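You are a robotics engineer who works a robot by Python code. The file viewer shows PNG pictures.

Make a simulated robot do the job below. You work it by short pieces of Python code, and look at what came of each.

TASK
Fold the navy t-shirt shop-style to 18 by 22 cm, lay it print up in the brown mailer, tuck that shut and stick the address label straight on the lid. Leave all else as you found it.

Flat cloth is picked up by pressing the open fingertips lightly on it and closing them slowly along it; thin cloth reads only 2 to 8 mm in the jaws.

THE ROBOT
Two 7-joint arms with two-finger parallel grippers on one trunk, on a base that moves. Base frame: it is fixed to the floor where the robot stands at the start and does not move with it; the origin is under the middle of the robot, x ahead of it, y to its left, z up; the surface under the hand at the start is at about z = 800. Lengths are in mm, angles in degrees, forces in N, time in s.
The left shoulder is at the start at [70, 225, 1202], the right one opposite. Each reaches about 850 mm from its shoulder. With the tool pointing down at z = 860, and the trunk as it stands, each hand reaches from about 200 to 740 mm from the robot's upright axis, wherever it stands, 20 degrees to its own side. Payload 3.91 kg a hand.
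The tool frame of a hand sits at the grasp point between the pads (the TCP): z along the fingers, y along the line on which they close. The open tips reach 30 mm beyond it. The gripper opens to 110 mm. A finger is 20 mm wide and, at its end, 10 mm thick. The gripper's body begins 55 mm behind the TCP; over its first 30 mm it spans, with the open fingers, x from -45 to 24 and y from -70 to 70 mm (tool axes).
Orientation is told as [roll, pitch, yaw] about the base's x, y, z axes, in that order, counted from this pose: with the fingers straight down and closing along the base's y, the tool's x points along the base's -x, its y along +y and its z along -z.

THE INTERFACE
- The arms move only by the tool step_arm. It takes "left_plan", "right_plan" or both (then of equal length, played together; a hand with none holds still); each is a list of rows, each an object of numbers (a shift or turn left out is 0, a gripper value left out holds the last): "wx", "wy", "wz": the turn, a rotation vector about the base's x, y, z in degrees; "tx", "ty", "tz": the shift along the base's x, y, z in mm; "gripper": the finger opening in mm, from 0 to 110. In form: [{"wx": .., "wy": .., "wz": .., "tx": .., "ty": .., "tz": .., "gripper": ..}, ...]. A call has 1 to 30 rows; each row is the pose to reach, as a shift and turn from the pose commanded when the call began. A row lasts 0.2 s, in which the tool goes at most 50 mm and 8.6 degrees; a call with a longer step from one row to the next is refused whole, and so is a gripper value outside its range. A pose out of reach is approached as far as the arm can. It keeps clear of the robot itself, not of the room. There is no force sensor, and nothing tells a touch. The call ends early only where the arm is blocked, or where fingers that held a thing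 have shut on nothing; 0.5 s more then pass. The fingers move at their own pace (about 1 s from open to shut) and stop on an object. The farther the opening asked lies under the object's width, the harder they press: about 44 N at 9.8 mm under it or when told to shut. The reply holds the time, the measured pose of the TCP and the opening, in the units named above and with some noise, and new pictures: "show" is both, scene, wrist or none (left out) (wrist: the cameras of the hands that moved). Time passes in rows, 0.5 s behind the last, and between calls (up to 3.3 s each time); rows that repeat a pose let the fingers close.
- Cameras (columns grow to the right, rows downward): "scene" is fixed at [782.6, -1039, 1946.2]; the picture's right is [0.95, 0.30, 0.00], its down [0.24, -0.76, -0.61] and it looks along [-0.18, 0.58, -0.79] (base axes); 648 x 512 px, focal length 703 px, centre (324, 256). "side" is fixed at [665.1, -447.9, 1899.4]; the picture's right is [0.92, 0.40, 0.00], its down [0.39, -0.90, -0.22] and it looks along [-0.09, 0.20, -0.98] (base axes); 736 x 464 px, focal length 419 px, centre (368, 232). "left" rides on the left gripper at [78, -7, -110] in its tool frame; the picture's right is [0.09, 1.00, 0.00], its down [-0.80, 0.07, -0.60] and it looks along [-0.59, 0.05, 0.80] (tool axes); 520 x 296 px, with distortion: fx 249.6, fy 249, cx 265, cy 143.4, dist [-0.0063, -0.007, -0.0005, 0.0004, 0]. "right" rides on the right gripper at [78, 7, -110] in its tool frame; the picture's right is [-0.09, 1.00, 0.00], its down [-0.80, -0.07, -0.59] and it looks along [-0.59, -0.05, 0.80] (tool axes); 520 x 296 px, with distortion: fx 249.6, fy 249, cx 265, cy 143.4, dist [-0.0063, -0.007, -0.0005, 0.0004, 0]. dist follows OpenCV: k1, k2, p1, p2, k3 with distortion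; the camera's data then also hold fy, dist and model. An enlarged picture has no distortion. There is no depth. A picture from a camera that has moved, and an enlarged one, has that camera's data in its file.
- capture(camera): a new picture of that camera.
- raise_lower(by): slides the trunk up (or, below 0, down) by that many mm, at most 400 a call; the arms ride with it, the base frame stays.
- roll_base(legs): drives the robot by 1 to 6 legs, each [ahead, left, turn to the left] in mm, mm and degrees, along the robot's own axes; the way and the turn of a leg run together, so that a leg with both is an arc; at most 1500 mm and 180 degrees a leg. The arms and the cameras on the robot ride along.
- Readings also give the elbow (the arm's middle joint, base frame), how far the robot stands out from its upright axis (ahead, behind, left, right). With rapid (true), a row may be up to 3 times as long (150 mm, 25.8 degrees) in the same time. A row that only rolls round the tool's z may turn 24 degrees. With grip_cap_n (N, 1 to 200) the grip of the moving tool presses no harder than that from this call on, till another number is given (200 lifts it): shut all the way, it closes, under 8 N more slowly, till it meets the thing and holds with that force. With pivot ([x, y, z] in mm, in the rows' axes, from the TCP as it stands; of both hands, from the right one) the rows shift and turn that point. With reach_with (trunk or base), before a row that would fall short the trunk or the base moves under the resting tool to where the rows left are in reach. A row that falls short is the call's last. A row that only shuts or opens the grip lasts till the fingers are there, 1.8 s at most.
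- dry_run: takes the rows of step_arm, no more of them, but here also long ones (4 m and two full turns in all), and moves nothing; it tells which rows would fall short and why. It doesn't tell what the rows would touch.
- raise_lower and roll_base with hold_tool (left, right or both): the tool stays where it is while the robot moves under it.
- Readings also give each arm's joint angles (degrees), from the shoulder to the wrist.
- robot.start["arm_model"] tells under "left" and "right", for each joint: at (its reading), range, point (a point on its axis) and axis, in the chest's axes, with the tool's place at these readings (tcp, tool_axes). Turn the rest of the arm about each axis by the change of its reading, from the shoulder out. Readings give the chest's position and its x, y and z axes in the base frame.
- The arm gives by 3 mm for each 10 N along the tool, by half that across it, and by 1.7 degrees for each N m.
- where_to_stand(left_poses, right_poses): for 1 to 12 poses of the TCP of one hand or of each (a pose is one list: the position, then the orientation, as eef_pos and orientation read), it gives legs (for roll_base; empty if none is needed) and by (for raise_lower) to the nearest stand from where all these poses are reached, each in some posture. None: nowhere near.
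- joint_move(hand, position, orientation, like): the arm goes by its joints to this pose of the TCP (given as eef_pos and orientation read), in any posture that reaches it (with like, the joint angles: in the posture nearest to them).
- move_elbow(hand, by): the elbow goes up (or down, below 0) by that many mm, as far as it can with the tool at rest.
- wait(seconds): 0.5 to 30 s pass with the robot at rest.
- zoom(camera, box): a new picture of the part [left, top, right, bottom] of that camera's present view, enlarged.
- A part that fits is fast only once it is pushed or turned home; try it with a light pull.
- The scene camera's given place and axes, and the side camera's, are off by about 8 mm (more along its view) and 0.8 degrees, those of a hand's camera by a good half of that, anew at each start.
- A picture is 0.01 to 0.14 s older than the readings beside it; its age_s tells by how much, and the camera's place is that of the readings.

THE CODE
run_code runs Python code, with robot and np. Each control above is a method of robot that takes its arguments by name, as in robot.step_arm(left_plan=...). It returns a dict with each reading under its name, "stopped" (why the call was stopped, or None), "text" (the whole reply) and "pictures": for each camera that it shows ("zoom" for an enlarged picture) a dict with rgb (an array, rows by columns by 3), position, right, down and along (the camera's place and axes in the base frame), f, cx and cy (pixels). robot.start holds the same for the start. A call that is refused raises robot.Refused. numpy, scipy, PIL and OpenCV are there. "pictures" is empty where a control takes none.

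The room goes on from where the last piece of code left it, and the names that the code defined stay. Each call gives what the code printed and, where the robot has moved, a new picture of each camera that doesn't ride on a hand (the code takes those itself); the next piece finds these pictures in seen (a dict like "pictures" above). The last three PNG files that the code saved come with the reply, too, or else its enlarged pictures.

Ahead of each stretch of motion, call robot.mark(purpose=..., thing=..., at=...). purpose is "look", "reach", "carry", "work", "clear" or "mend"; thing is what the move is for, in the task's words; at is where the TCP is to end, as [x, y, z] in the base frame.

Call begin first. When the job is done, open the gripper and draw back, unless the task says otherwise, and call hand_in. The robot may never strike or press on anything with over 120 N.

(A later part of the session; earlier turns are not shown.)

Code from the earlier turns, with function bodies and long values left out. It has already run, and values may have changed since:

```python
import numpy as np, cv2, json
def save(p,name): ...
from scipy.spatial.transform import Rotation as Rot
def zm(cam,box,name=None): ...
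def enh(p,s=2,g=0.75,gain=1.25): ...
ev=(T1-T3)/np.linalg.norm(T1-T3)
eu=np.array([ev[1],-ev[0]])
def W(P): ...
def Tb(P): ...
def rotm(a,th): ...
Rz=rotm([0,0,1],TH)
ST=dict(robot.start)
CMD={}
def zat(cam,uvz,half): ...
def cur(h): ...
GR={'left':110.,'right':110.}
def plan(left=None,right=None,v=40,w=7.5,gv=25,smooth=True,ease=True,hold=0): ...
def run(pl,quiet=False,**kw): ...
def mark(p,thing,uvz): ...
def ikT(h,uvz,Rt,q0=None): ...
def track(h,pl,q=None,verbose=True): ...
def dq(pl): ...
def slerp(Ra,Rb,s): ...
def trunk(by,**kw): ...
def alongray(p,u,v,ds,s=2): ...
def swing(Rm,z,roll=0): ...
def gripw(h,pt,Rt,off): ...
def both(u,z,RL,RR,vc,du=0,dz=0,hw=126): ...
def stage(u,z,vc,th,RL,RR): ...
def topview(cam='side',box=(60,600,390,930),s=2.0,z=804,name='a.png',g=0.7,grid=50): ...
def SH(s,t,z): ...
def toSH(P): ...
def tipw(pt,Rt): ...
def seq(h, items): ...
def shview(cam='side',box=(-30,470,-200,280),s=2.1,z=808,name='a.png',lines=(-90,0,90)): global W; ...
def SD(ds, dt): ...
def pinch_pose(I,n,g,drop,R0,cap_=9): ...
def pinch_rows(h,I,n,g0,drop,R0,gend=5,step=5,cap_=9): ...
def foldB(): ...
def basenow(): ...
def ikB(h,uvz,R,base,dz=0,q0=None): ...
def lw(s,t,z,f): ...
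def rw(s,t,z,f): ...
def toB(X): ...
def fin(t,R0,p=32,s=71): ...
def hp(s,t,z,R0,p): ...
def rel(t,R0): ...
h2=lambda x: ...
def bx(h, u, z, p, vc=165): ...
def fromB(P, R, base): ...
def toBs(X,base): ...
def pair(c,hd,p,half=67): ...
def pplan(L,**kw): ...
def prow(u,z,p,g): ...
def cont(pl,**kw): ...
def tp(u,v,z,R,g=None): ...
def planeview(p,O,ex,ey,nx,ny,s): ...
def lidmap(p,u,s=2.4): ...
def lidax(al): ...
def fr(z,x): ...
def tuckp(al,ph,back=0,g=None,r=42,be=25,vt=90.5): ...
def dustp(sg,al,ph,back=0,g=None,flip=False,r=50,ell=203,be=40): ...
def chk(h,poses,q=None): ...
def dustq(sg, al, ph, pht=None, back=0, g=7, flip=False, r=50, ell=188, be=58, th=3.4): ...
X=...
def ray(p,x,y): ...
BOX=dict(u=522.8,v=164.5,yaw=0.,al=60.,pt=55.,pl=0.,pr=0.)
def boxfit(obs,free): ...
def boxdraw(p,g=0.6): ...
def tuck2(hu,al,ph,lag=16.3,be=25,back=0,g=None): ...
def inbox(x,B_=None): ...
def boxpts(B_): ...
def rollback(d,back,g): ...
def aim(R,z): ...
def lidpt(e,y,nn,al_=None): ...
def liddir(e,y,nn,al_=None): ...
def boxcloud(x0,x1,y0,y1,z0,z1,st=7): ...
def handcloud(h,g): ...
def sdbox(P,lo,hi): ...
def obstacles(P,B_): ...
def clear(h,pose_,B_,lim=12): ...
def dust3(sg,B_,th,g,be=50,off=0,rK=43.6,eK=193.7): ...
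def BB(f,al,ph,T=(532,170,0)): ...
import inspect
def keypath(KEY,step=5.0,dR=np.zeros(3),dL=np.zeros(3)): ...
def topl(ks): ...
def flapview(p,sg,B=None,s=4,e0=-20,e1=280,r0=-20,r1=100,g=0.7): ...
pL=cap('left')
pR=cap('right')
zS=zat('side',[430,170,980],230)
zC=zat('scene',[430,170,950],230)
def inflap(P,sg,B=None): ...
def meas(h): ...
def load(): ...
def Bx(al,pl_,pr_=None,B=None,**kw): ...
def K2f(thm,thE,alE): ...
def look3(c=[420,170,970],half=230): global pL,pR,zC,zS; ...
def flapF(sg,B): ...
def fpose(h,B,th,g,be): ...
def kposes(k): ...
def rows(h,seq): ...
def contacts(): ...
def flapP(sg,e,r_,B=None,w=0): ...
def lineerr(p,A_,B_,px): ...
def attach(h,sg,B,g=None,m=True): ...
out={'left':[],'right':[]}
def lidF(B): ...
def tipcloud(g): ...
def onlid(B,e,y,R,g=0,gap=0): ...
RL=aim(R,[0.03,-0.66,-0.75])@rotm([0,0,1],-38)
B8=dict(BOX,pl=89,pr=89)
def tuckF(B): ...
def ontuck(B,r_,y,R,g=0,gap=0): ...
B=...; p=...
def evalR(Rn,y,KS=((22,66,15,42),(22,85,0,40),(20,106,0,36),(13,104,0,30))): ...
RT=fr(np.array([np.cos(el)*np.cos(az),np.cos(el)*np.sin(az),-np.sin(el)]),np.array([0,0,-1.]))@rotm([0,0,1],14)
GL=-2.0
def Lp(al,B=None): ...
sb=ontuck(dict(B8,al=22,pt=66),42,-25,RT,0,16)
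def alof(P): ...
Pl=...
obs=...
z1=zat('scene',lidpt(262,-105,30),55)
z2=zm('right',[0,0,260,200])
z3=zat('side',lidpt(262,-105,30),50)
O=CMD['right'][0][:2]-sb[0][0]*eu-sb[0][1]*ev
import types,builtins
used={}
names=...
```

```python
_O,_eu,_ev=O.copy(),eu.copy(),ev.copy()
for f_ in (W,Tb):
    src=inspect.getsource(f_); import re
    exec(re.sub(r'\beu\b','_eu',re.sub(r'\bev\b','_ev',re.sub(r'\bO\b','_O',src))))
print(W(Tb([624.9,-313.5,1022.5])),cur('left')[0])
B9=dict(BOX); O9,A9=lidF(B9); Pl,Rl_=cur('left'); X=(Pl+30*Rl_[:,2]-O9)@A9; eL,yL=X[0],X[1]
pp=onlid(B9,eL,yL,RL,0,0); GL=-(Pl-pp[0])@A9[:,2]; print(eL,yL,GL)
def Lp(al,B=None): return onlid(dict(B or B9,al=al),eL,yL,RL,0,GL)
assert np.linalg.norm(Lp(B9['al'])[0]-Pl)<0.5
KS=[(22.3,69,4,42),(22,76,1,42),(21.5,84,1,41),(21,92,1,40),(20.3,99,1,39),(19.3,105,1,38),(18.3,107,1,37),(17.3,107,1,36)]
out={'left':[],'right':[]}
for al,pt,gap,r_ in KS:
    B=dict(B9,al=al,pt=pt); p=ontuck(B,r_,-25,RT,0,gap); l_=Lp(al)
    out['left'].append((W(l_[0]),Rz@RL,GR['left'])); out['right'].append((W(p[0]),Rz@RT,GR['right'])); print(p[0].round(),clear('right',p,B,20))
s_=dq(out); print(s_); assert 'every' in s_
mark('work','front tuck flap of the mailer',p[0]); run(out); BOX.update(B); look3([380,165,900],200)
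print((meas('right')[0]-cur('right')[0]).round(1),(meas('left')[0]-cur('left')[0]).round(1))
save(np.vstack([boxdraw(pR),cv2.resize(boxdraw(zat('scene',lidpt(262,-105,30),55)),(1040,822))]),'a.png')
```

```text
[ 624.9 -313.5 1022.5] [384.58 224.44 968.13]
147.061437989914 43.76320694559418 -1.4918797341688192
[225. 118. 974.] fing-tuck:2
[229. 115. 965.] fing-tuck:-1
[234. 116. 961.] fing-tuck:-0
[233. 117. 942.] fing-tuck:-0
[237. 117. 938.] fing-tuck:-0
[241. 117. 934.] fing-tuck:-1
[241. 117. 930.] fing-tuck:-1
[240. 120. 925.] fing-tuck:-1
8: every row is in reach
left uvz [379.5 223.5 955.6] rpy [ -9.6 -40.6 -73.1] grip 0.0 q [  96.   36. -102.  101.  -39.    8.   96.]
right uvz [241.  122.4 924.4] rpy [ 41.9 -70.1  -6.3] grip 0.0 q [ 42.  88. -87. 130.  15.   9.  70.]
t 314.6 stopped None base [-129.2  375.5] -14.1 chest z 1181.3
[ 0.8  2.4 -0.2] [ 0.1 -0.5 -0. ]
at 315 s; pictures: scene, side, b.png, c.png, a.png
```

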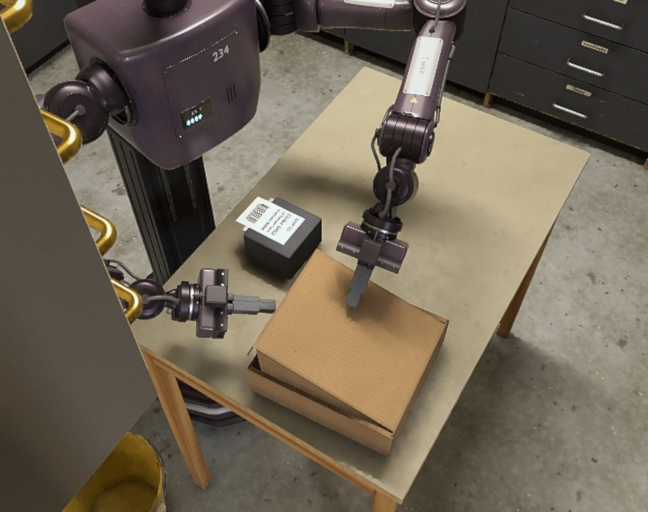

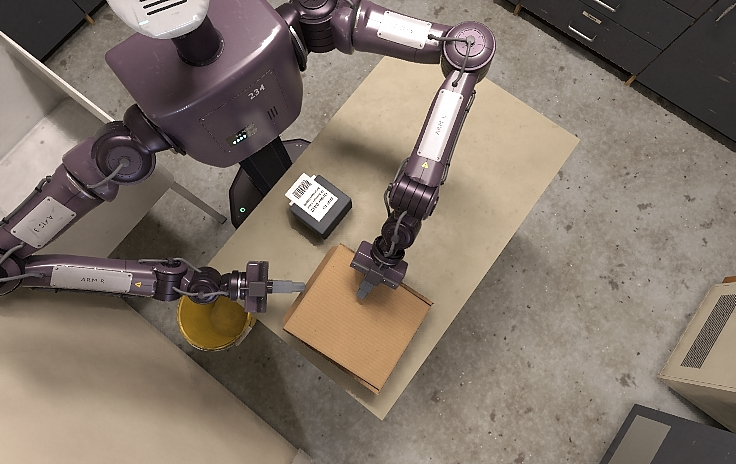

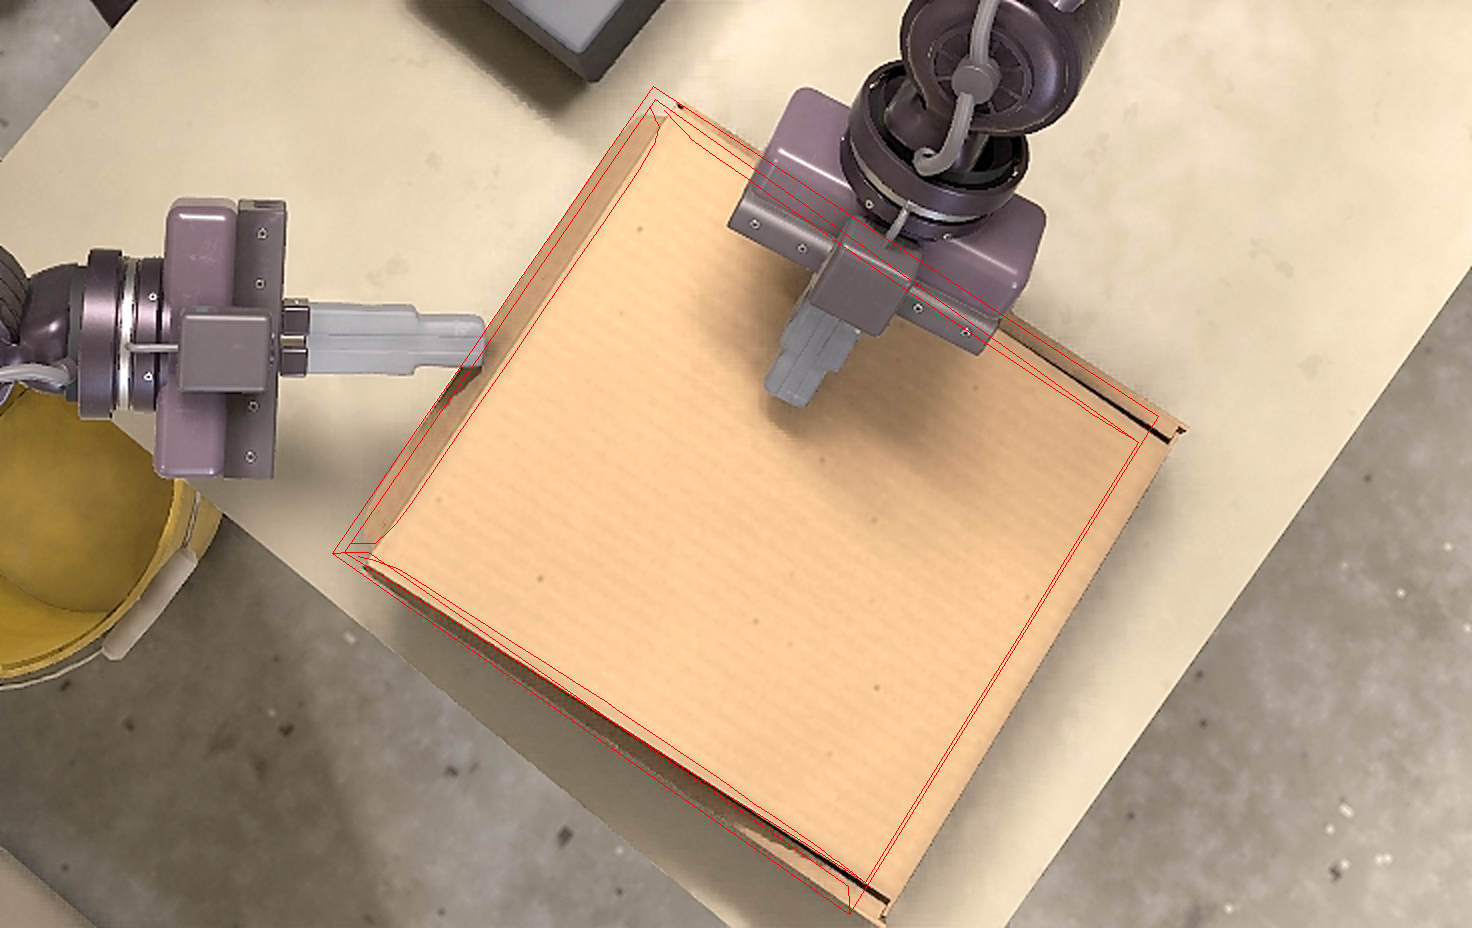

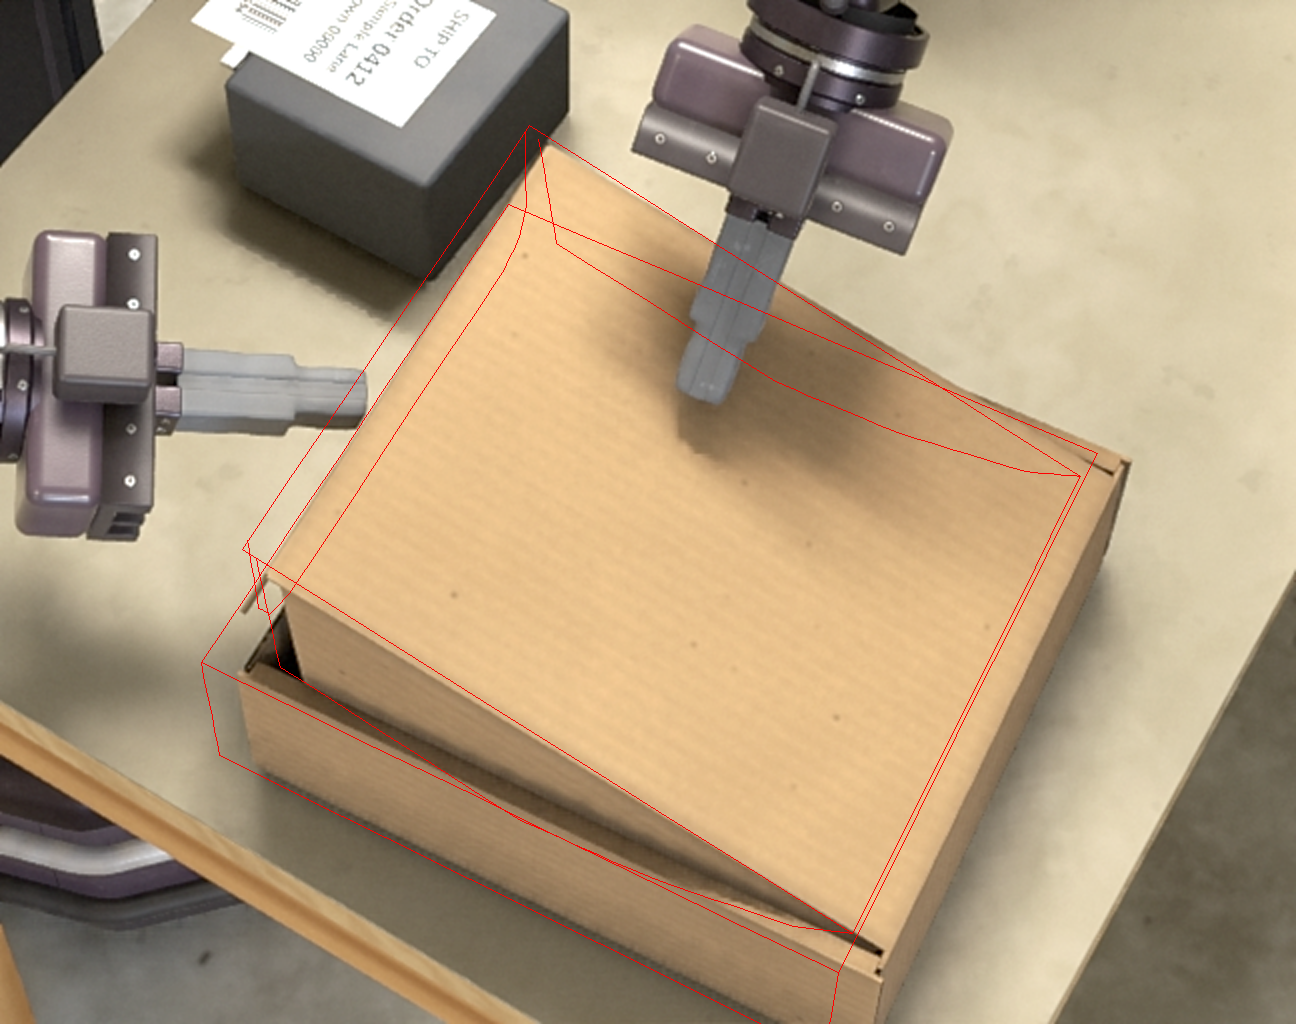

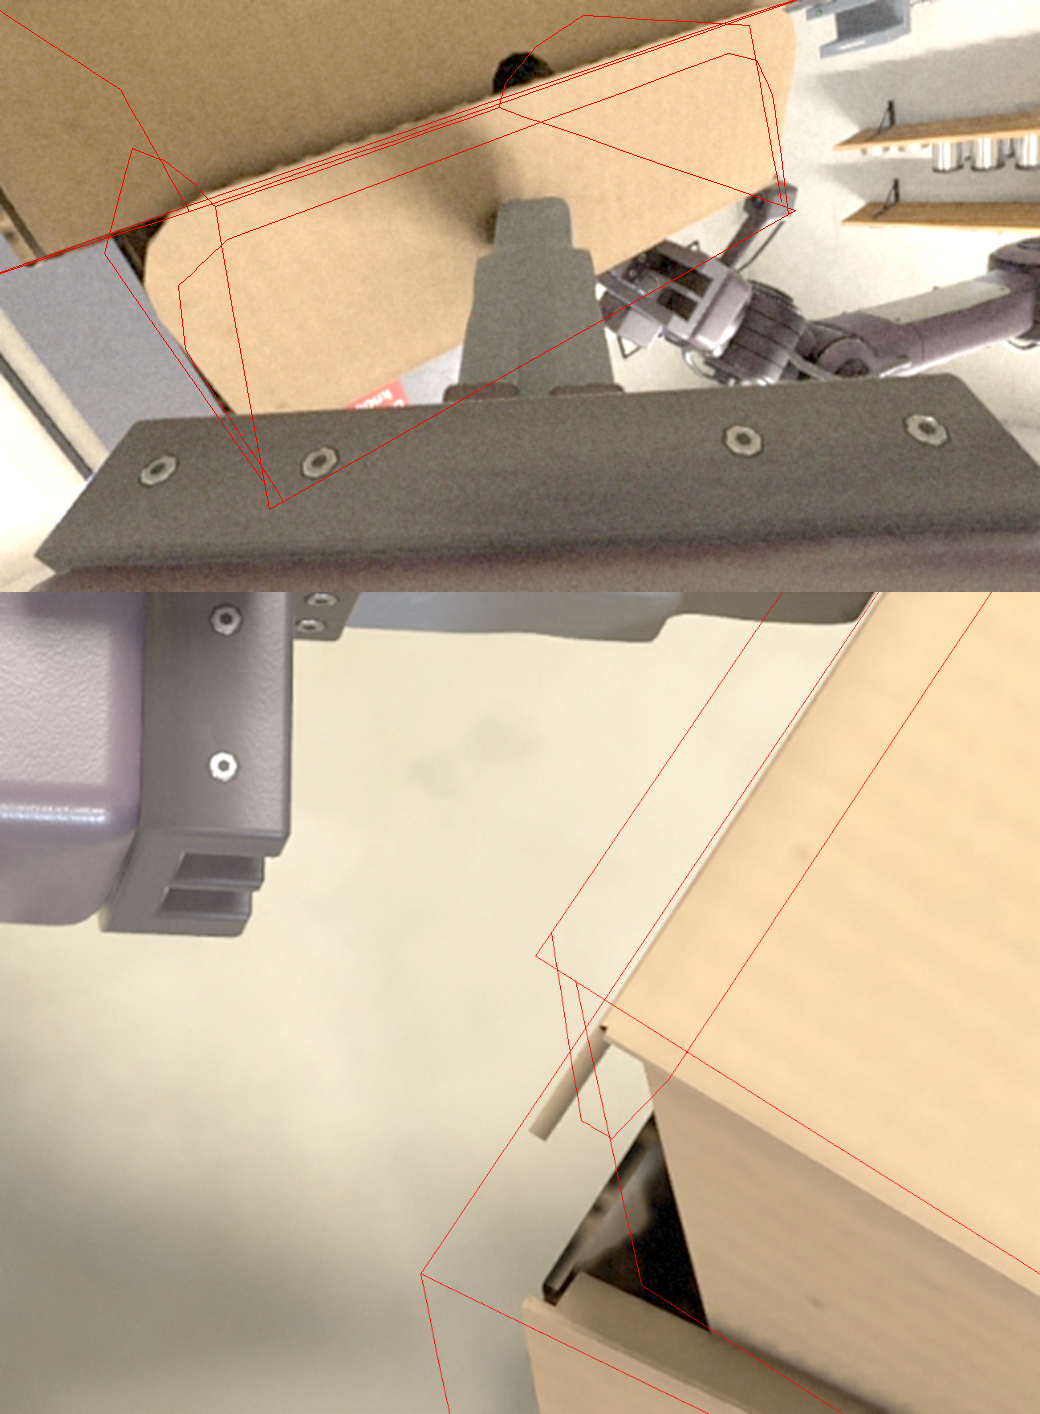

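```python
BOX.update(u=536,al=15.5,pt=88)
obs=[(zS,dict(bL=(1189,430),fL=(681,101),lidR=(364,568))),
     (zC,dict(bL=(1131,462),bR=(882,980),fR=(238,675),fbR=(255,769),lidL=(549,145),lidR=(268,580)))]
boxfit(obs,['u','v','yaw','al'])
O9,A9=lidF(BOX); T_=tipcloud(0)@meas('left')[1].T+meas('left')[0]; print('left gap',(-((T_-O9)@A9)[:,2].max()-1.7).round(1))
z1=zat('scene',lidpt(262,-105,30),55); z2=zm('right',[40,0,420,215]); z3=zat('side',lidpt(262,-60,30),70)
save(enh(z1,2,0.8),'a.png'); save(enh(z2,2,0.7),'b.png'); save(enh(z3,2,0.8),'c.png')
```

```text
{'u': 534.8, 'v': 173.7, 'yaw': 4.4, 'al': 14.7, 'pt': 88.0, 'pl': 87.0, 'pr': 87.0, 'pit': 0.0, 'rol': 0.0} rms 1.59 max 4.4
left gap 2.2
at 315 s; pictures: a.png, b.png, c.png
```

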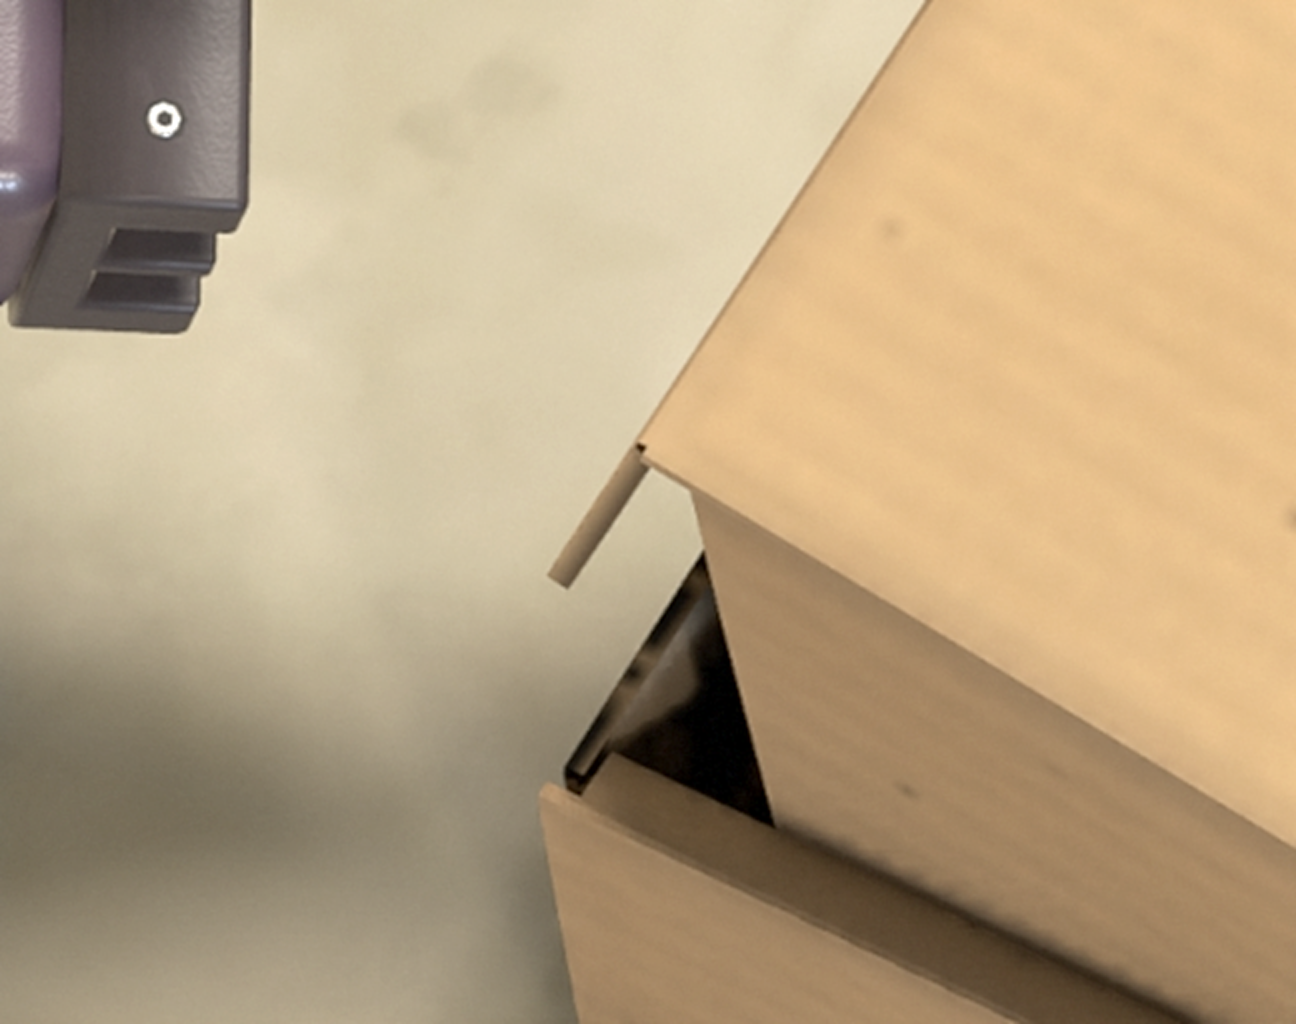

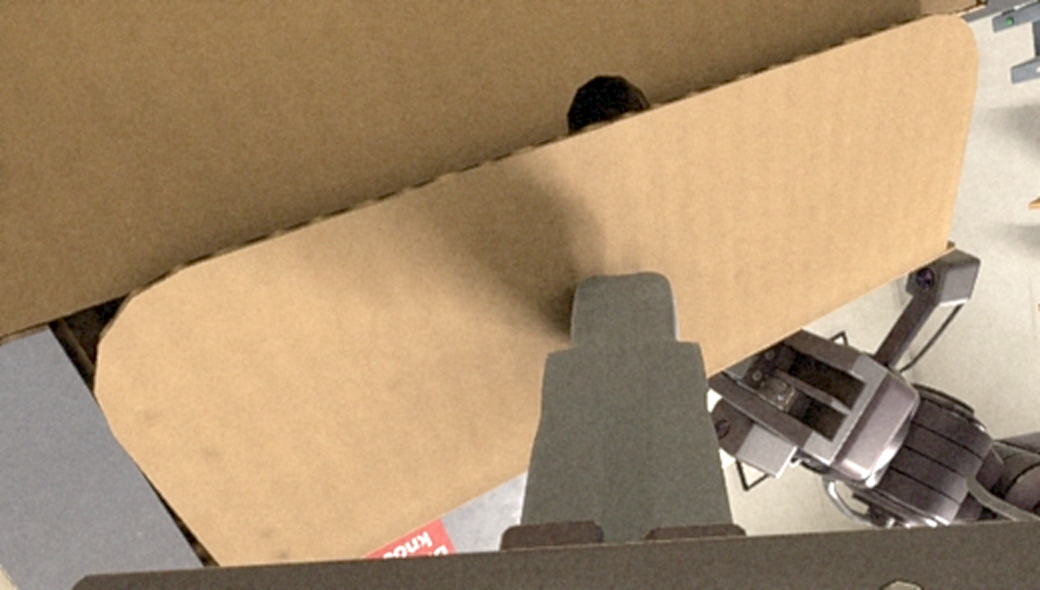

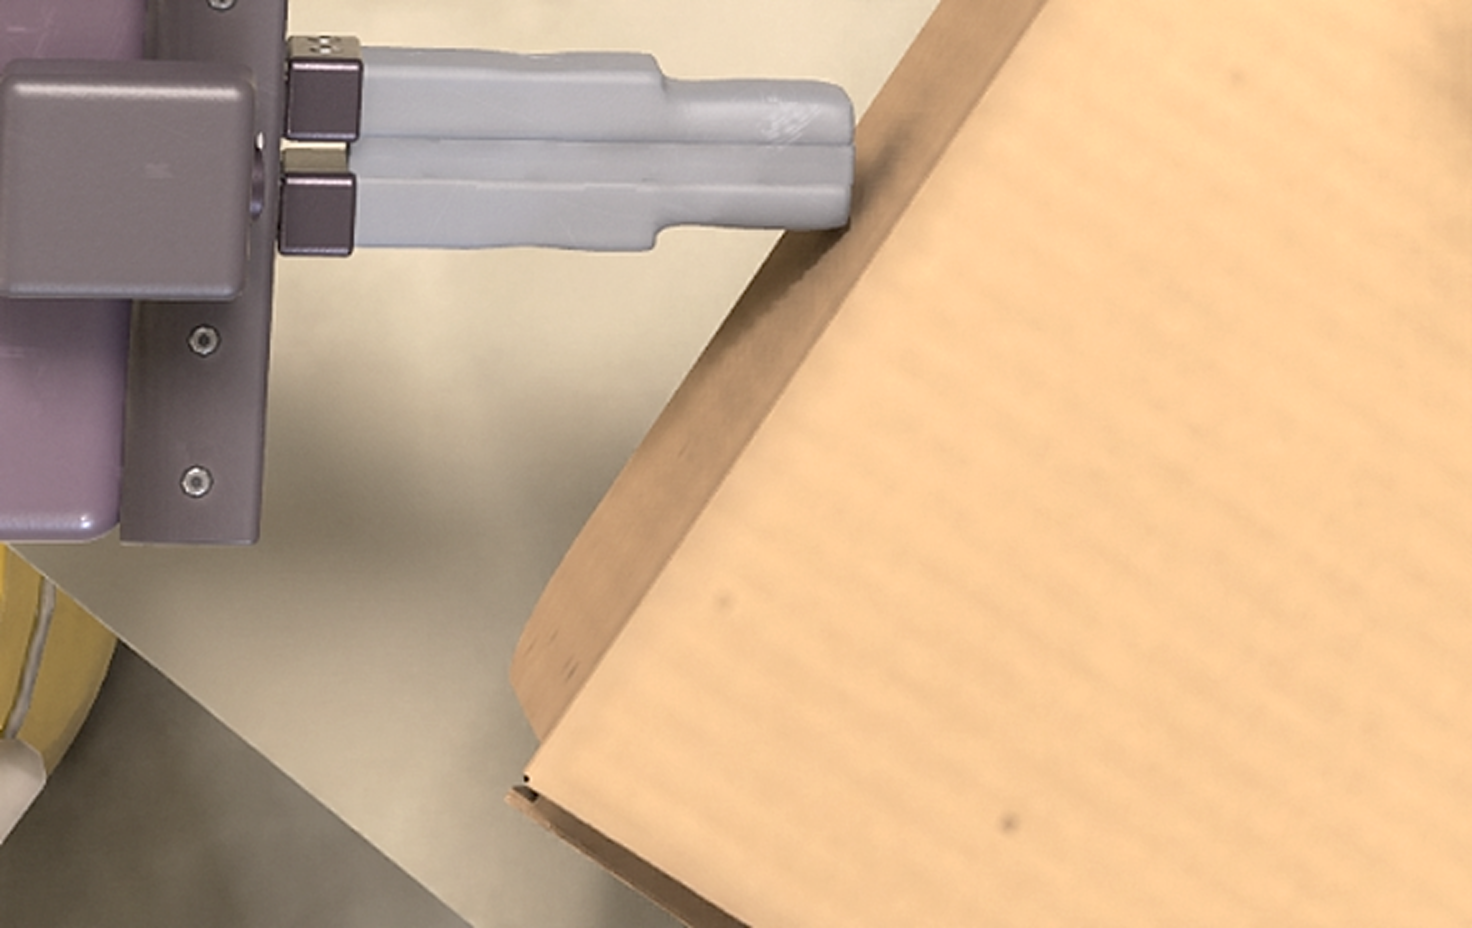

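```python
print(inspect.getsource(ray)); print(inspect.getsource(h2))
def tobox(P,B=None):
    B=B or BOX; return (np.array(P)-[B['u'],B['v'],882.5])@rotm([0,0,1],B['yaw'])
def edgeplane(p,a,b):
    c=tobox(Tb(p['position'])); d=[tobox(Tb(p['position']+100*np.array(ray(p,h2(x),h2(y))).ravel()[-3:]))-c for x,y in(a,b)]
    n=np.cross(*d); return n/np.linalg.norm(n),c
def edge(*ls,y=-40):
    N=[edgeplane(*l) for l in ls]; A_=np.array([[n[0],n[2]] for n,c in N]); b_=np.array([n@c-n[1]*y for n,c in N])
    x=np.linalg.lstsq(A_,b_,rcond=None)[0]; return x.round(1),(A_@x-b_).round(1)
print('flap edge',edge((z3,(780,232),(590,528)),(z2,(200,266),(900,27))))
print('flap edge inner',edge((z1,(568,588),(650,465)),(z2,(200,258),(900,22)),y=-70))
print('wall top',edge((z1,(565,772),(705,552)),(z2,(0,335),(120,298)),y=-100))
print('crease',edge((z1,(640,443),(927,0)),(z3,(540,742),(1045,0)),(z2,(370,555),(940,255))))
print('tip',tobox(meas('right')[0]+30*meas('right')[1][:,2]).round(1)); T_=tobox(tipcloud(0)@meas('right')[1].T+meas('right')[0]); print(T_[np.argsort(-T_[:,0])[:4]].round(1))
```

```text
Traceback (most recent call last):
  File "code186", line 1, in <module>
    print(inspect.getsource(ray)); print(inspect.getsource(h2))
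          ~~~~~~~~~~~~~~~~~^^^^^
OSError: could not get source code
at 315 s; pictures: none, as the robot has not moved
```

```python
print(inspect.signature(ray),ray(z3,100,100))
def tobox(P,B=None):
    B=B or BOX; return (np.array(P)-[B['u'],B['v'],882.5])@rotm([0,0,1],B['yaw'])
def edgeplane(p,a,b):
    c=tobox(Tb(p['position'])); d=[tobox(Tb(p['position']+100*np.array(ray(p,h2(x),h2(y))).ravel()[-3:]))-c for x,y in(a,b)]
    n=np.cross(*d); return n/np.linalg.norm(n),c
def edge(*ls,y=-40):
    N=[edgeplane(*l) for l in ls]; A_=np.array([[n[0],n[2]] for n,c in N]); b_=np.array([n@c-n[1]*y for n,c in N])
    x=np.linalg.lstsq(A_,b_,rcond=None)[0]; return x.round(1),(A_@x-b_).round(1)
print('flap edge',edge((z3,(780,232),(590,528)),(z2,(200,266),(900,27))))
print('flap edge inner',edge((z1,(568,588),(650,465)),(z2,(200,258),(900,22)),y=-70))
print('wall top',edge((z1,(565,772),(705,552)),(z2,(0,335),(120,298)),y=-100))
print('crease',edge((z1,(640,443),(927,0)),(z3,(540,742),(1045,0)),(z2,(370,555),(940,255))))
print('tip',tobox(meas('right')[0]+30*meas('right')[1][:,2]).round(1)); T_=tobox(tipcloud(0)@meas('right')[1].T+meas('right')[0]); print(T_[np.argsort(-T_[:,0])[:4]].round(1))
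```

```text
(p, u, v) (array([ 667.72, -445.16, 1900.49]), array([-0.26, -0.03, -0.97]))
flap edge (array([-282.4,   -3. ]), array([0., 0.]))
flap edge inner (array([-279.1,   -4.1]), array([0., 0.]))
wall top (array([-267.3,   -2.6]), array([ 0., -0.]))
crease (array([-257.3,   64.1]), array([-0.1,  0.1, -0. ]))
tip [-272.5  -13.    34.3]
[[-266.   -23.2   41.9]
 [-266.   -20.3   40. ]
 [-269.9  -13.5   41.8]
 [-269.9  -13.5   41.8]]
at 315 s; pictures: none, as the robot has not moved
```

```python
BOX.update(pt=84); B10=dict(BOX); QB=rotm([0,0,1],B10['yaw']); OB=np.array([B10['u'],B10['v'],882.5])
def fingcloud(g,s,st=2): return np.vstack([boxcloud(-10,10,g/2,g/2+t_,z0,z1,st)*[1,s,1] for t_,z0,z1 in((10,13,30),(16,-55,13))])
def stoppose(Rb,g,y,depth=13,gap=0):
    # Rb in box axes; rear finger's lowest point 'depth' under the hinge, touching the rear wall
    s=np.sign(Rb[0,1]); F=fingcloud(g,s)@Rb.T; z0=-depth-F[:,2].min(); m=F[:,2]+z0<1.0
    x0=1.7+gap-F[m,0].min(); c=F[m][np.argmin(F[m,0])]
    return np.array([x0,y-c[1],z0]),s
def clr(h,p,B,skip=()):
    cm=(99,'')
    for k,cl in handcloud(h,p[2]).items():
        if k in skip: continue
        for o,d in obstacles(cl@p[1].T+p[0],B).items(): cm=min(cm,(round(float(d.min())),f'{k}-{o}'))
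    return cm
res=[]; ql=np.array(ST['left_joint angles'])
for zu in (0.0,0.15,0.3):
  for zv in (-0.6,-0.7,-0.8):
    z=np.array([zu,zv,-np.sqrt(1-zu**2-zv**2)])
    for roll in (-15,-30,-45,-60):
      for g in (50,70):
        Rb=aim(QB.T@RL,z)@rotm([0,0,1],roll); Pb,s=stoppose(Rb,g,40); p=(OB+QB@Pb,QB@Rb,g)
        Ff=fingcloud(g,-s)@Rb.T+Pb; Ff=Ff[np.abs(Ff[:,1])<111]; ang=np.degrees(np.arctan2(Ff[:,2]-1.7,-Ff[:,0])); i=np.argmin(ang)
        q,e=ikT('left',p[0],p[1],ql); c=clr('left',p,dict(B10,al=20),('fing',))
        if e<1 and c[0]>10 and ang[i]>18: res.append((round(np.degrees(Rot.from_matrix(p[1]@RL.T).magnitude())),zu,zv,roll,g,'lim',round(ang[i]),'ell',round(-Ff[i,0]),c,q.round().astype(int).tolist()))
for r in sorted(res)[:30]: print(r)
```

```text
(30, 0.0, -0.7, -30, 50, 'lim', 18, 'ell', 37, (33, 'body-lid'), [87, 20, -101, 59, -38, 24, 108])
(30, 0.0, -0.7, -30, 70, 'lim', 22, 'ell', 52, (33, 'body-lid'), [87, 20, -100, 61, -38, 23, 109])
(32, 0.0, -0.8, -30, 50, 'lim', 24, 'ell', 37, (23, 'body-lid'), [82, 25, -98, 62, -30, 26, 107])
(32, 0.0, -0.8, -30, 70, 'lim', 27, 'ell', 52, (23, 'body-lid'), [83, 25, -97, 65, -30, 24, 108])
(34, 0.15, -0.8, -30, 50, 'lim', 19, 'ell', 34, (18, 'body-lid'), [81, 29, -97, 72, -24, 12, 109])
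(34, 0.15, -0.8, -30, 70, 'lim', 22, 'ell', 50, (18, 'body-lid'), [81, 29, -97, 73, -24, 11, 109])
(45, 0.0, -0.7, -45, 50, 'lim', 36, 'ell', 27, (26, 'body-wall'), [86, 19, -98, 56, -41, 25, 120])
(45, 0.0, -0.7, -45, 70, 'lim', 39, 'ell', 39, (29, 'body-lid'), [86, 19, -97, 57, -41, 24, 121])
(45, 0.0, -0.6, -45, 50, 'lim', 28, 'ell', 27, (36, 'body-lid'), [89, 13, -101, 49, -47, 25, 120])
(45, 0.0, -0.6, -45, 70, 'lim', 32, 'ell', 39, (38, 'body-lid'), [89, 12, -101, 51, -48, 24, 121])
(46, 0.0, -0.8, -45, 50, 'lim', 42, 'ell', 27, (17, 'body-wall'), [81, 24, -95, 60, -33, 26, 119])
(46, 0.0, -0.8, -45, 70, 'lim', 44, 'ell', 39, (17, 'body-wall'), [82, 24, -94, 62, -33, 25, 120])
(46, 0.15, -0.7, -45, 50, 'lim', 33, 'ell', 25, (22, 'body-wall'), [84, 24, -96, 67, -36, 11, 123])
(46, 0.15, -0.7, -45, 70, 'lim', 36, 'ell', 37, (24, 'body-lid'), [85, 23, -96, 68, -36, 10, 124])
(46, 0.15, -0.6, -45, 50, 'lim', 24, 'ell', 25, (31, 'cam-lid'), [88, 18, -99, 62, -43, 10, 125])
(46, 0.15, -0.6, -45, 70, 'lim', 28, 'ell', 36, (31, 'cam-lid'), [88, 18, -98, 62, -43, 10, 126])
(48, 0.15, -0.8, -45, 70, 'lim', 42, 'ell', 37, (14, 'body-lid'), [80, 28, -94, 71, -27, 11, 122])
(60, 0.0, -0.7, -60, 50, 'lim', 58, 'ell', 16, (22, 'body-wall'), [85, 17, -95, 52, -43, 25, 132])
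(60, 0.0, -0.7, -60, 70, 'lim', 59, 'ell', 22, (26, 'body-lid'), [85, 17, -95, 53, -44, 24, 133])
(60, 0.0, -0.6, -60, 50, 'lim', 51, 'ell', 16, (32, 'body-lid'), [88, 11, -99, 46, -50, 25, 132])
(60, 0.0, -0.6, -60, 70, 'lim', 53, 'ell', 23, (35, 'body-lid'), [88, 10, -98, 46, -50, 25, 132])
(61, 0.0, -0.8, -60, 50, 'lim', 63, 'ell', 15, (11, 'body-wall'), [80, 24, -92, 58, -36, 26, 131])
(61, 0.0, -0.8, -60, 70, 'lim', 64, 'ell', 22, (15, 'body-wall'), [81, 23, -91, 58, -36, 25, 132])
(61, 0.15, -0.7, -60, 50, 'lim', 58, 'ell', 14, (20, 'body-lid'), [83, 23, -93, 65, -38, 10, 136])
(61, 0.15, -0.7, -60, 70, 'lim', 59, 'ell', 21, (21, 'body-lid'), [83, 23, -93, 65, -39, 10, 136])
(61, 0.15, -0.6, -60, 50, 'lim', 51, 'ell', 14, (27, 'body-lid'), [86, 18, -96, 59, -45, 10, 137])
(61, 0.15, -0.6, -60, 70, 'lim', 54, 'ell', 20, (29, 'body-lid'), [87, 17, -95, 59, -46, 10, 137])
(62, 0.15, -0.8, -60, 70, 'lim', 64, 'ell', 21, (12, 'body-lid'), [78, 27, -90, 69, -30, 12, 135])
(63, 0.3, -0.7, -60, 70, 'lim', 61, 'ell', 22, (11, 'cam-lid'), [81, 26, -92, 74, -32, -3, 138])
(63, 0.3, -0.6, -60, 50, 'lim', 55, 'ell', 11, (17, 'cam-lid'), [84, 22, -94, 70, -40, -4, 140])
at 315 s; pictures: none, as the robot has not moved
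```

```python
z=np.array([0.05,-0.75,-np.sqrt(1-.05**2-.75**2)]); Rb=aim(QB.T@RL,z)@rotm([0,0,1],-30); RS=QB@Rb
Pb,s=stoppose(Rb,70,35,13,0); PS=OB+QB@Pb; print(Pb.round(1))
Ff=fingcloud(70,-s)@Rb.T+Pb; print('limit',np.degrees(np.arctan2(Ff[:,2]-1.7,-Ff[:,0])).min().round(1))
Pl,_=cur('left')
pl=plan(left=[(Pl+[40,2,8],slerp(RL,RS,0.35),25),(PS+QB@[6,0,32],RS,70),(PS+QB@[9,0,4],RS,70),(PS+QB@[1,0,0],RS,70)],v=26,w=7,gv=22)
for P_,R_,g in pl['left']: print(Tb(P_).round(),round(g),clear('left',(Tb(P_),Rz.T@R_,g),B10,15), '| lag',clear('left',(Tb(P_),Rz.T@R_,max(0,g-35)),B10,3))
s_=dq(pl); print(s_)
```

```text
[-19.7  27.   33.2]
limit 22.8
[386. 225. 960.] 8 fing-lid:7 | lag 
[411. 226. 964.] 21  | lag 
[436. 224. 963.] 34  | lag 
[460. 217. 960.] 42  | lag 
[484. 210. 957.] 50  | lag 
[508. 203. 953.] 60  | lag 
[520. 200. 940.] 70  | lag 
[522. 200. 919.] 70 fing-wall:9 fing-lid:10 | lag fing-wall:1 fing-lid:0
[514. 199. 916.] 70 fing-wall:1 fing-lid:2 | lag fing-wall:-2 fing-lid:-2
9: every row is in reach
at 315 s; pictures: scene, side
```

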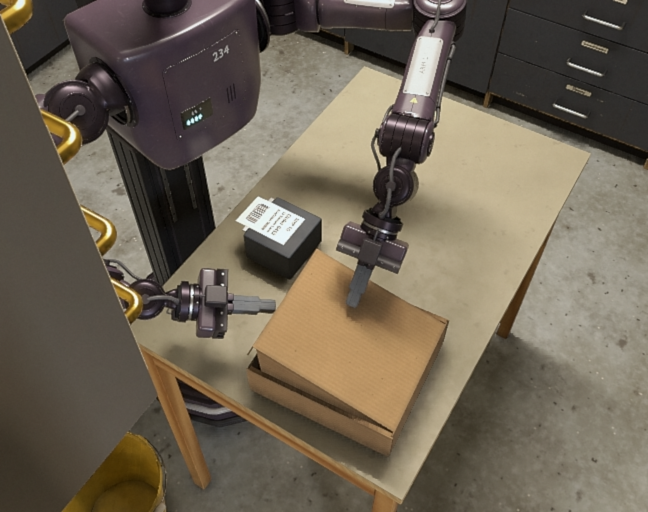

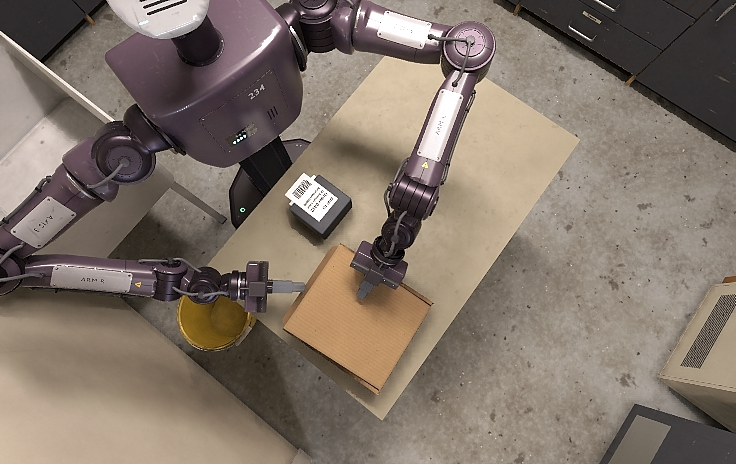

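```python
gs=[20,45,70,70,70,70,70,70,70]
pl['left']=[(P_,R_,g) for (P_,R_,_),g in zip(pl['left'],gs)]
print([clear('left',(Tb(P_),Rz.T@R_,g),B10,6) for P_,R_,g in pl['left']])
mark('mend','rear wall of the mailer',PS); run(pl); look3([400,170,900],200)
save(np.vstack([boxdraw(pL),enh(pR,2,0.6)]),'a.png')
```

```text
['', '', '', '', '', '', '', '', 'fing-wall:1 fing-lid:2']
left uvz [514.5 199.  915.2] rpy [-34.8 -37.3 -32.9] grip 70.2 q [ 84.  24. -97.  67. -33.  18. 108.]
right uvz [240.7 122.5 924.4] rpy [ 41.9 -70.1  -6.2] grip 0.0 q [ 42.  88. -87. 130.  15.   9.  70.]
t 316.8 stopped None base [-129.2  375.5] -14.1 chest z 1181.3
at 317 s; pictures: scene, side, b.png, c.png, a.png
```

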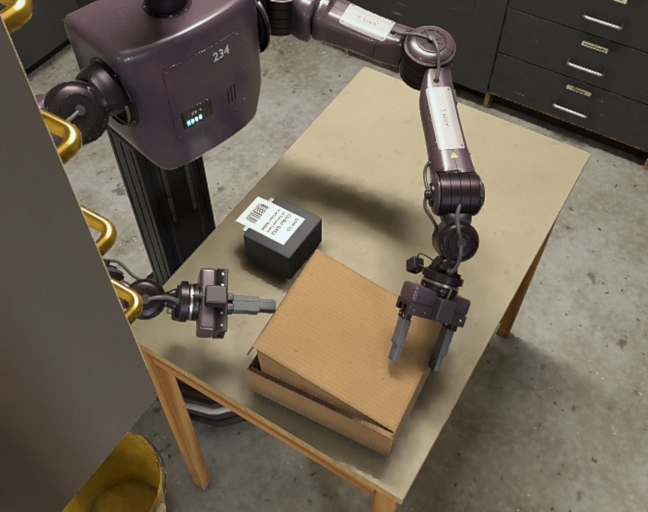

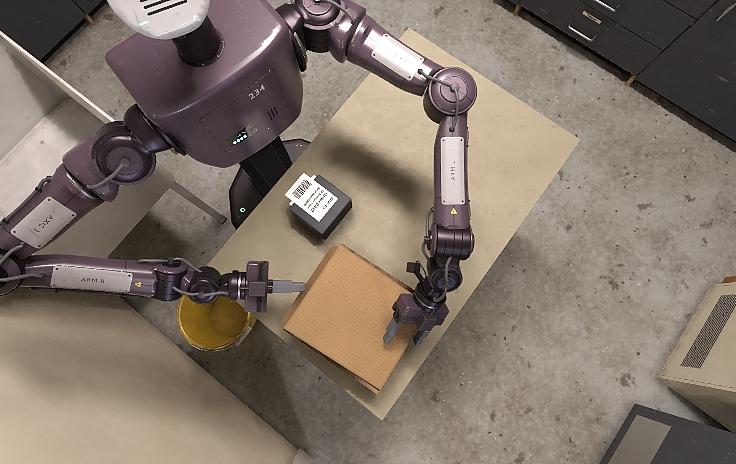

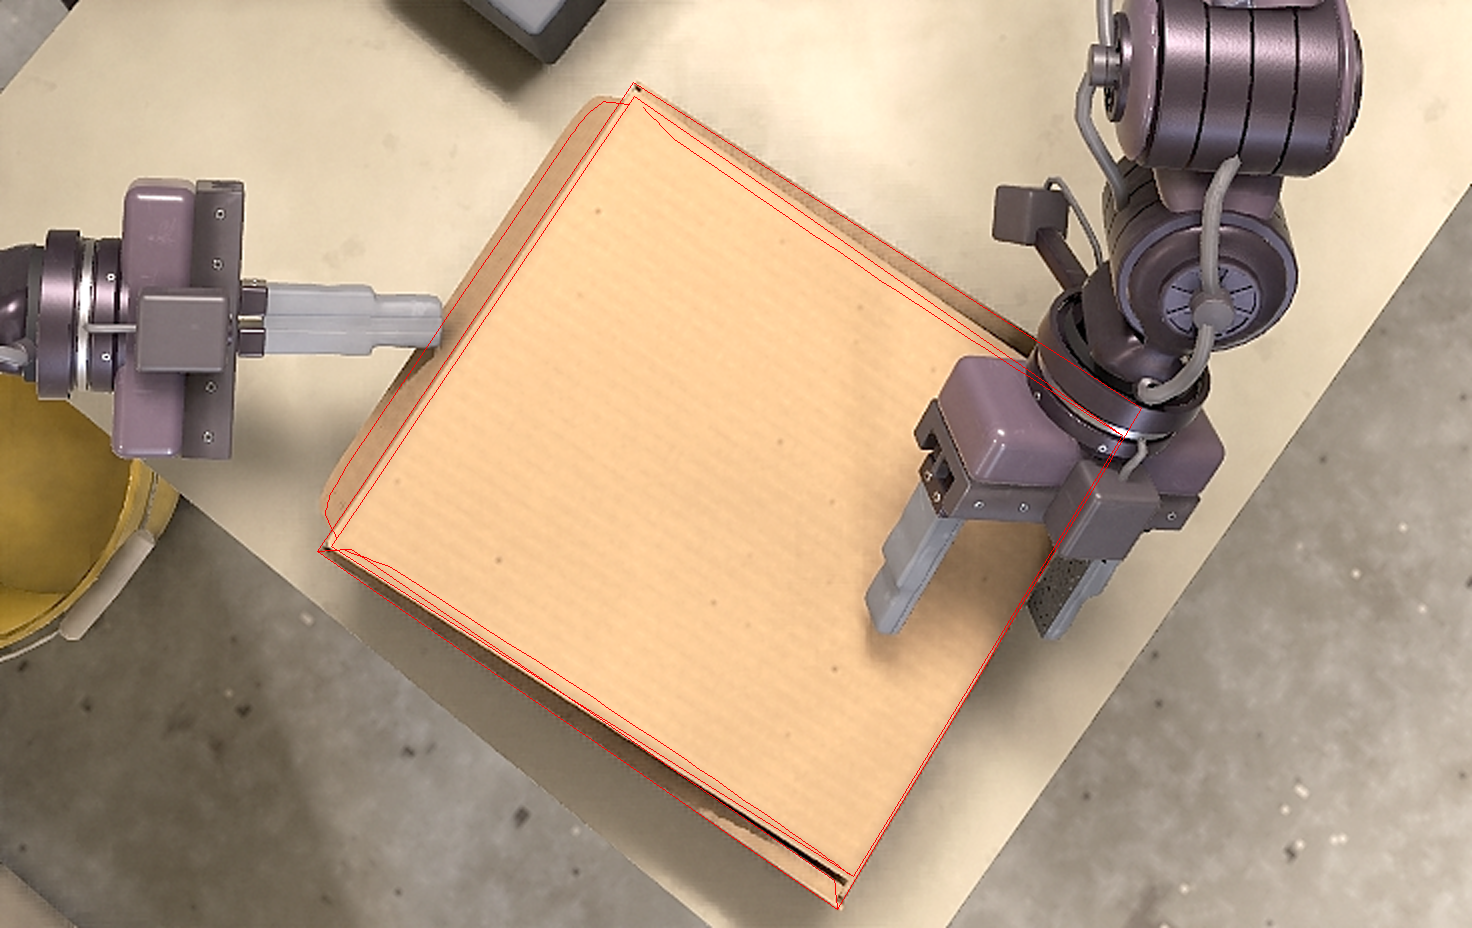

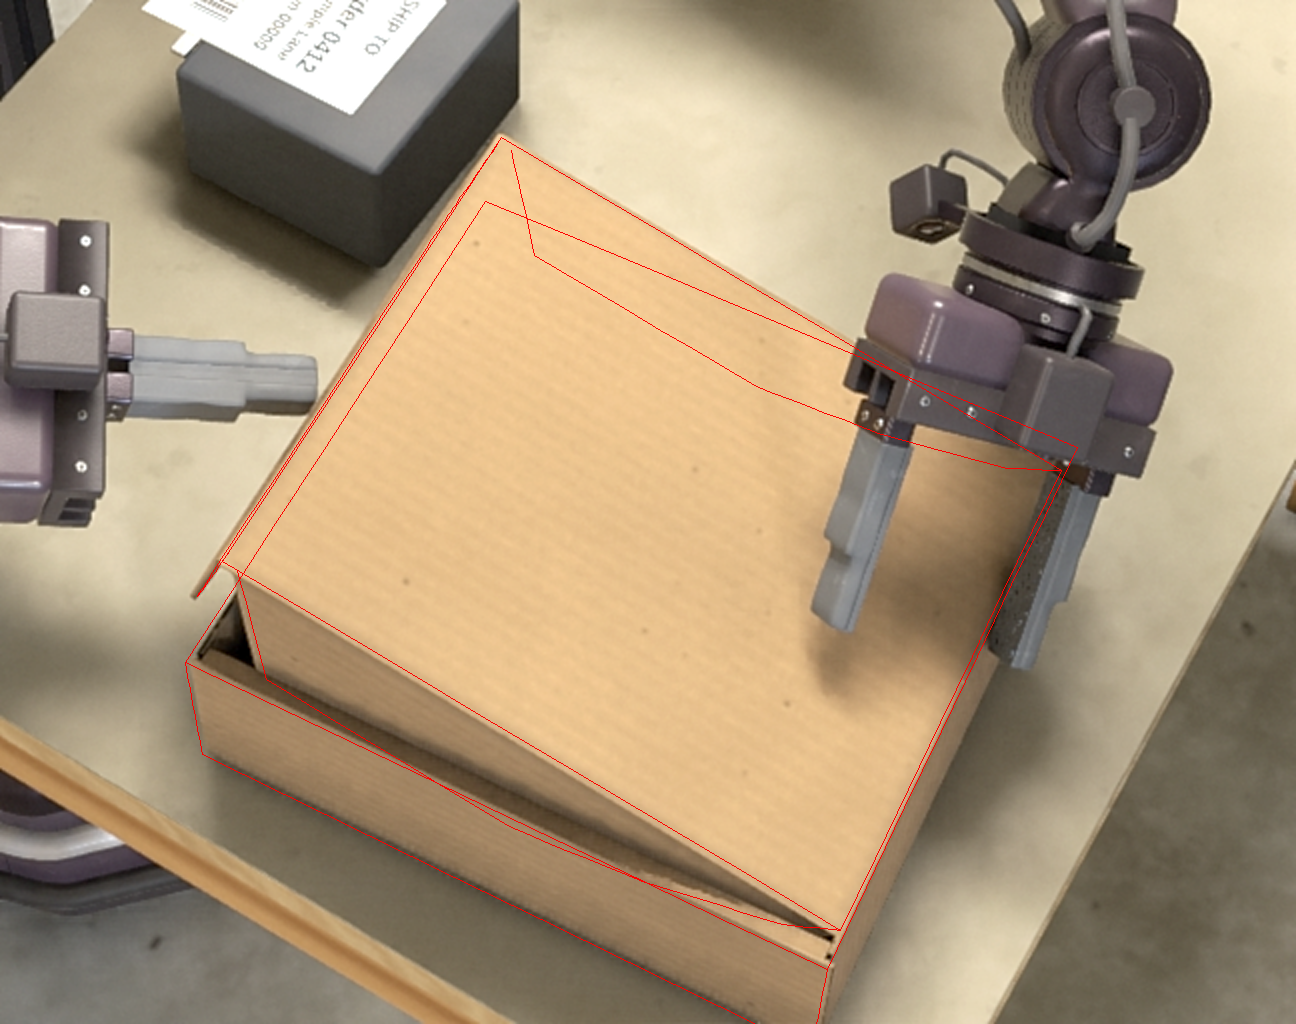

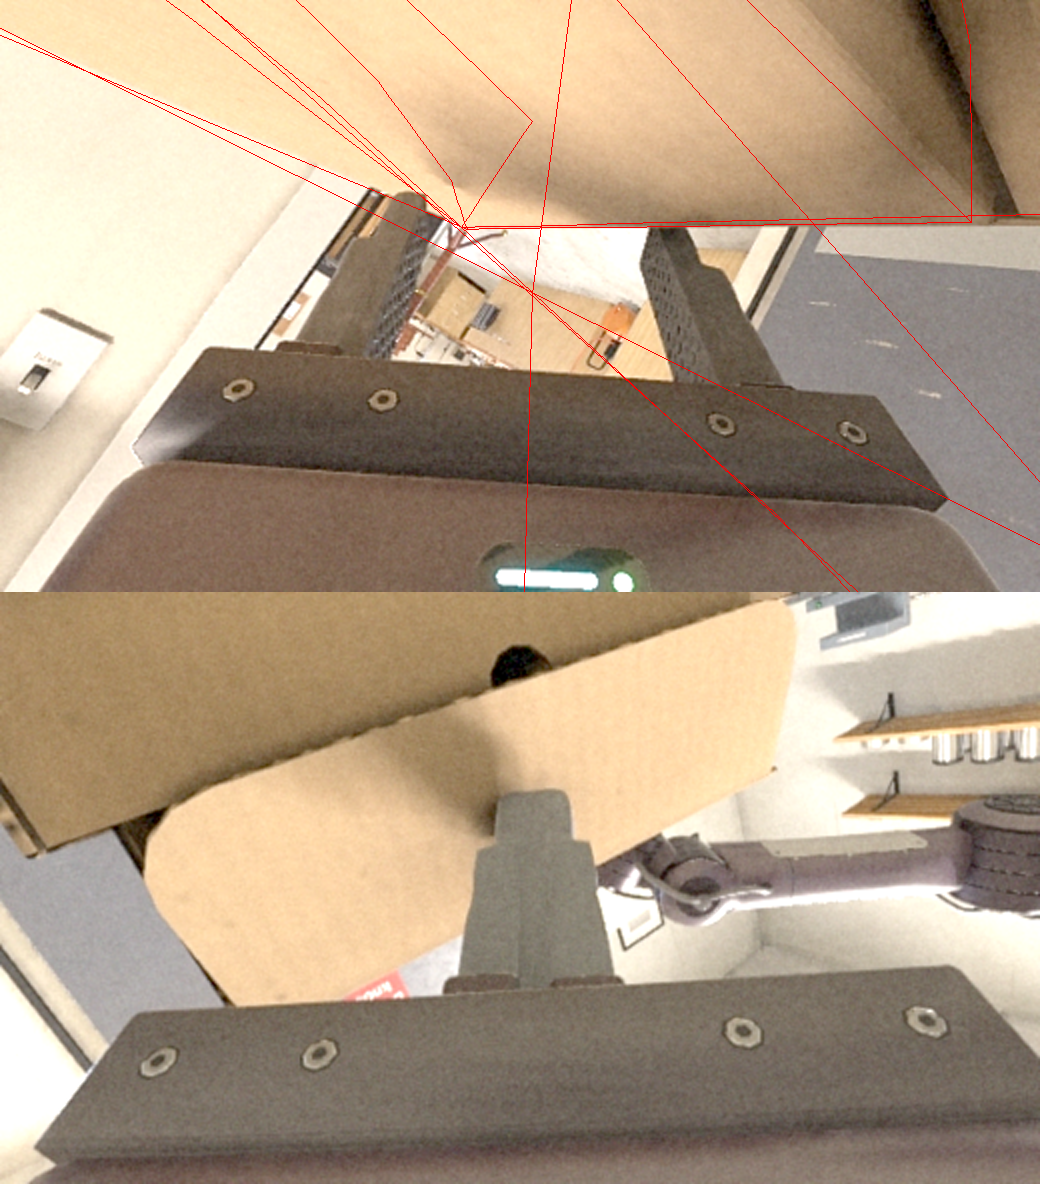

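```python
PR0,_=cur('right')
def Rrow(dx,dz,dy=0): return (PR0+QB@np.array([dx,dy,dz]),RT,None)
pl={'right':seq('right',[Rrow(*d) for d in((2.5,1),(3.5,7),(5,14),(6.5,20),(9.5,21),(12,21))])}
print(dq(pl)); mark('work','front tuck flap of the mailer',Rrow(12,21)[0]); run(pl); BOX.update(al=18.8,pt=99); look3([400,170,900],200)
print((meas('right')[0]-cur('right')[0]).round(1),(meas('left')[0]-cur('left')[0]).round(1))
z1=zat('scene',lidpt(262,-105,30),55); z2=zm('right',[40,0,420,215])
save(enh(z2,2,0.7),'a.png'); save(enh(z1,2,0.8),'b.png')
```

```text
6: every row is in reach
left uvz [515.6 199.4 915.2] rpy [-34.6 -37.3 -33. ] grip 70.6 q [ 84.  24. -97.  66. -33.  18. 108.]
right uvz [252.4 123.  946. ] rpy [ 41.9 -70.1  -6.2] grip 0.0 q [ 44.  89. -84. 132.  12.   7.  74.]
t 318.4 stopped None base [-129.2  375.5] -14.1 chest z 1181.3
[0.2 2.1 0.4] [ 1.4  0.2 -0.5]
at 318 s; pictures: scene, side, c.png, a.png, b.png
```

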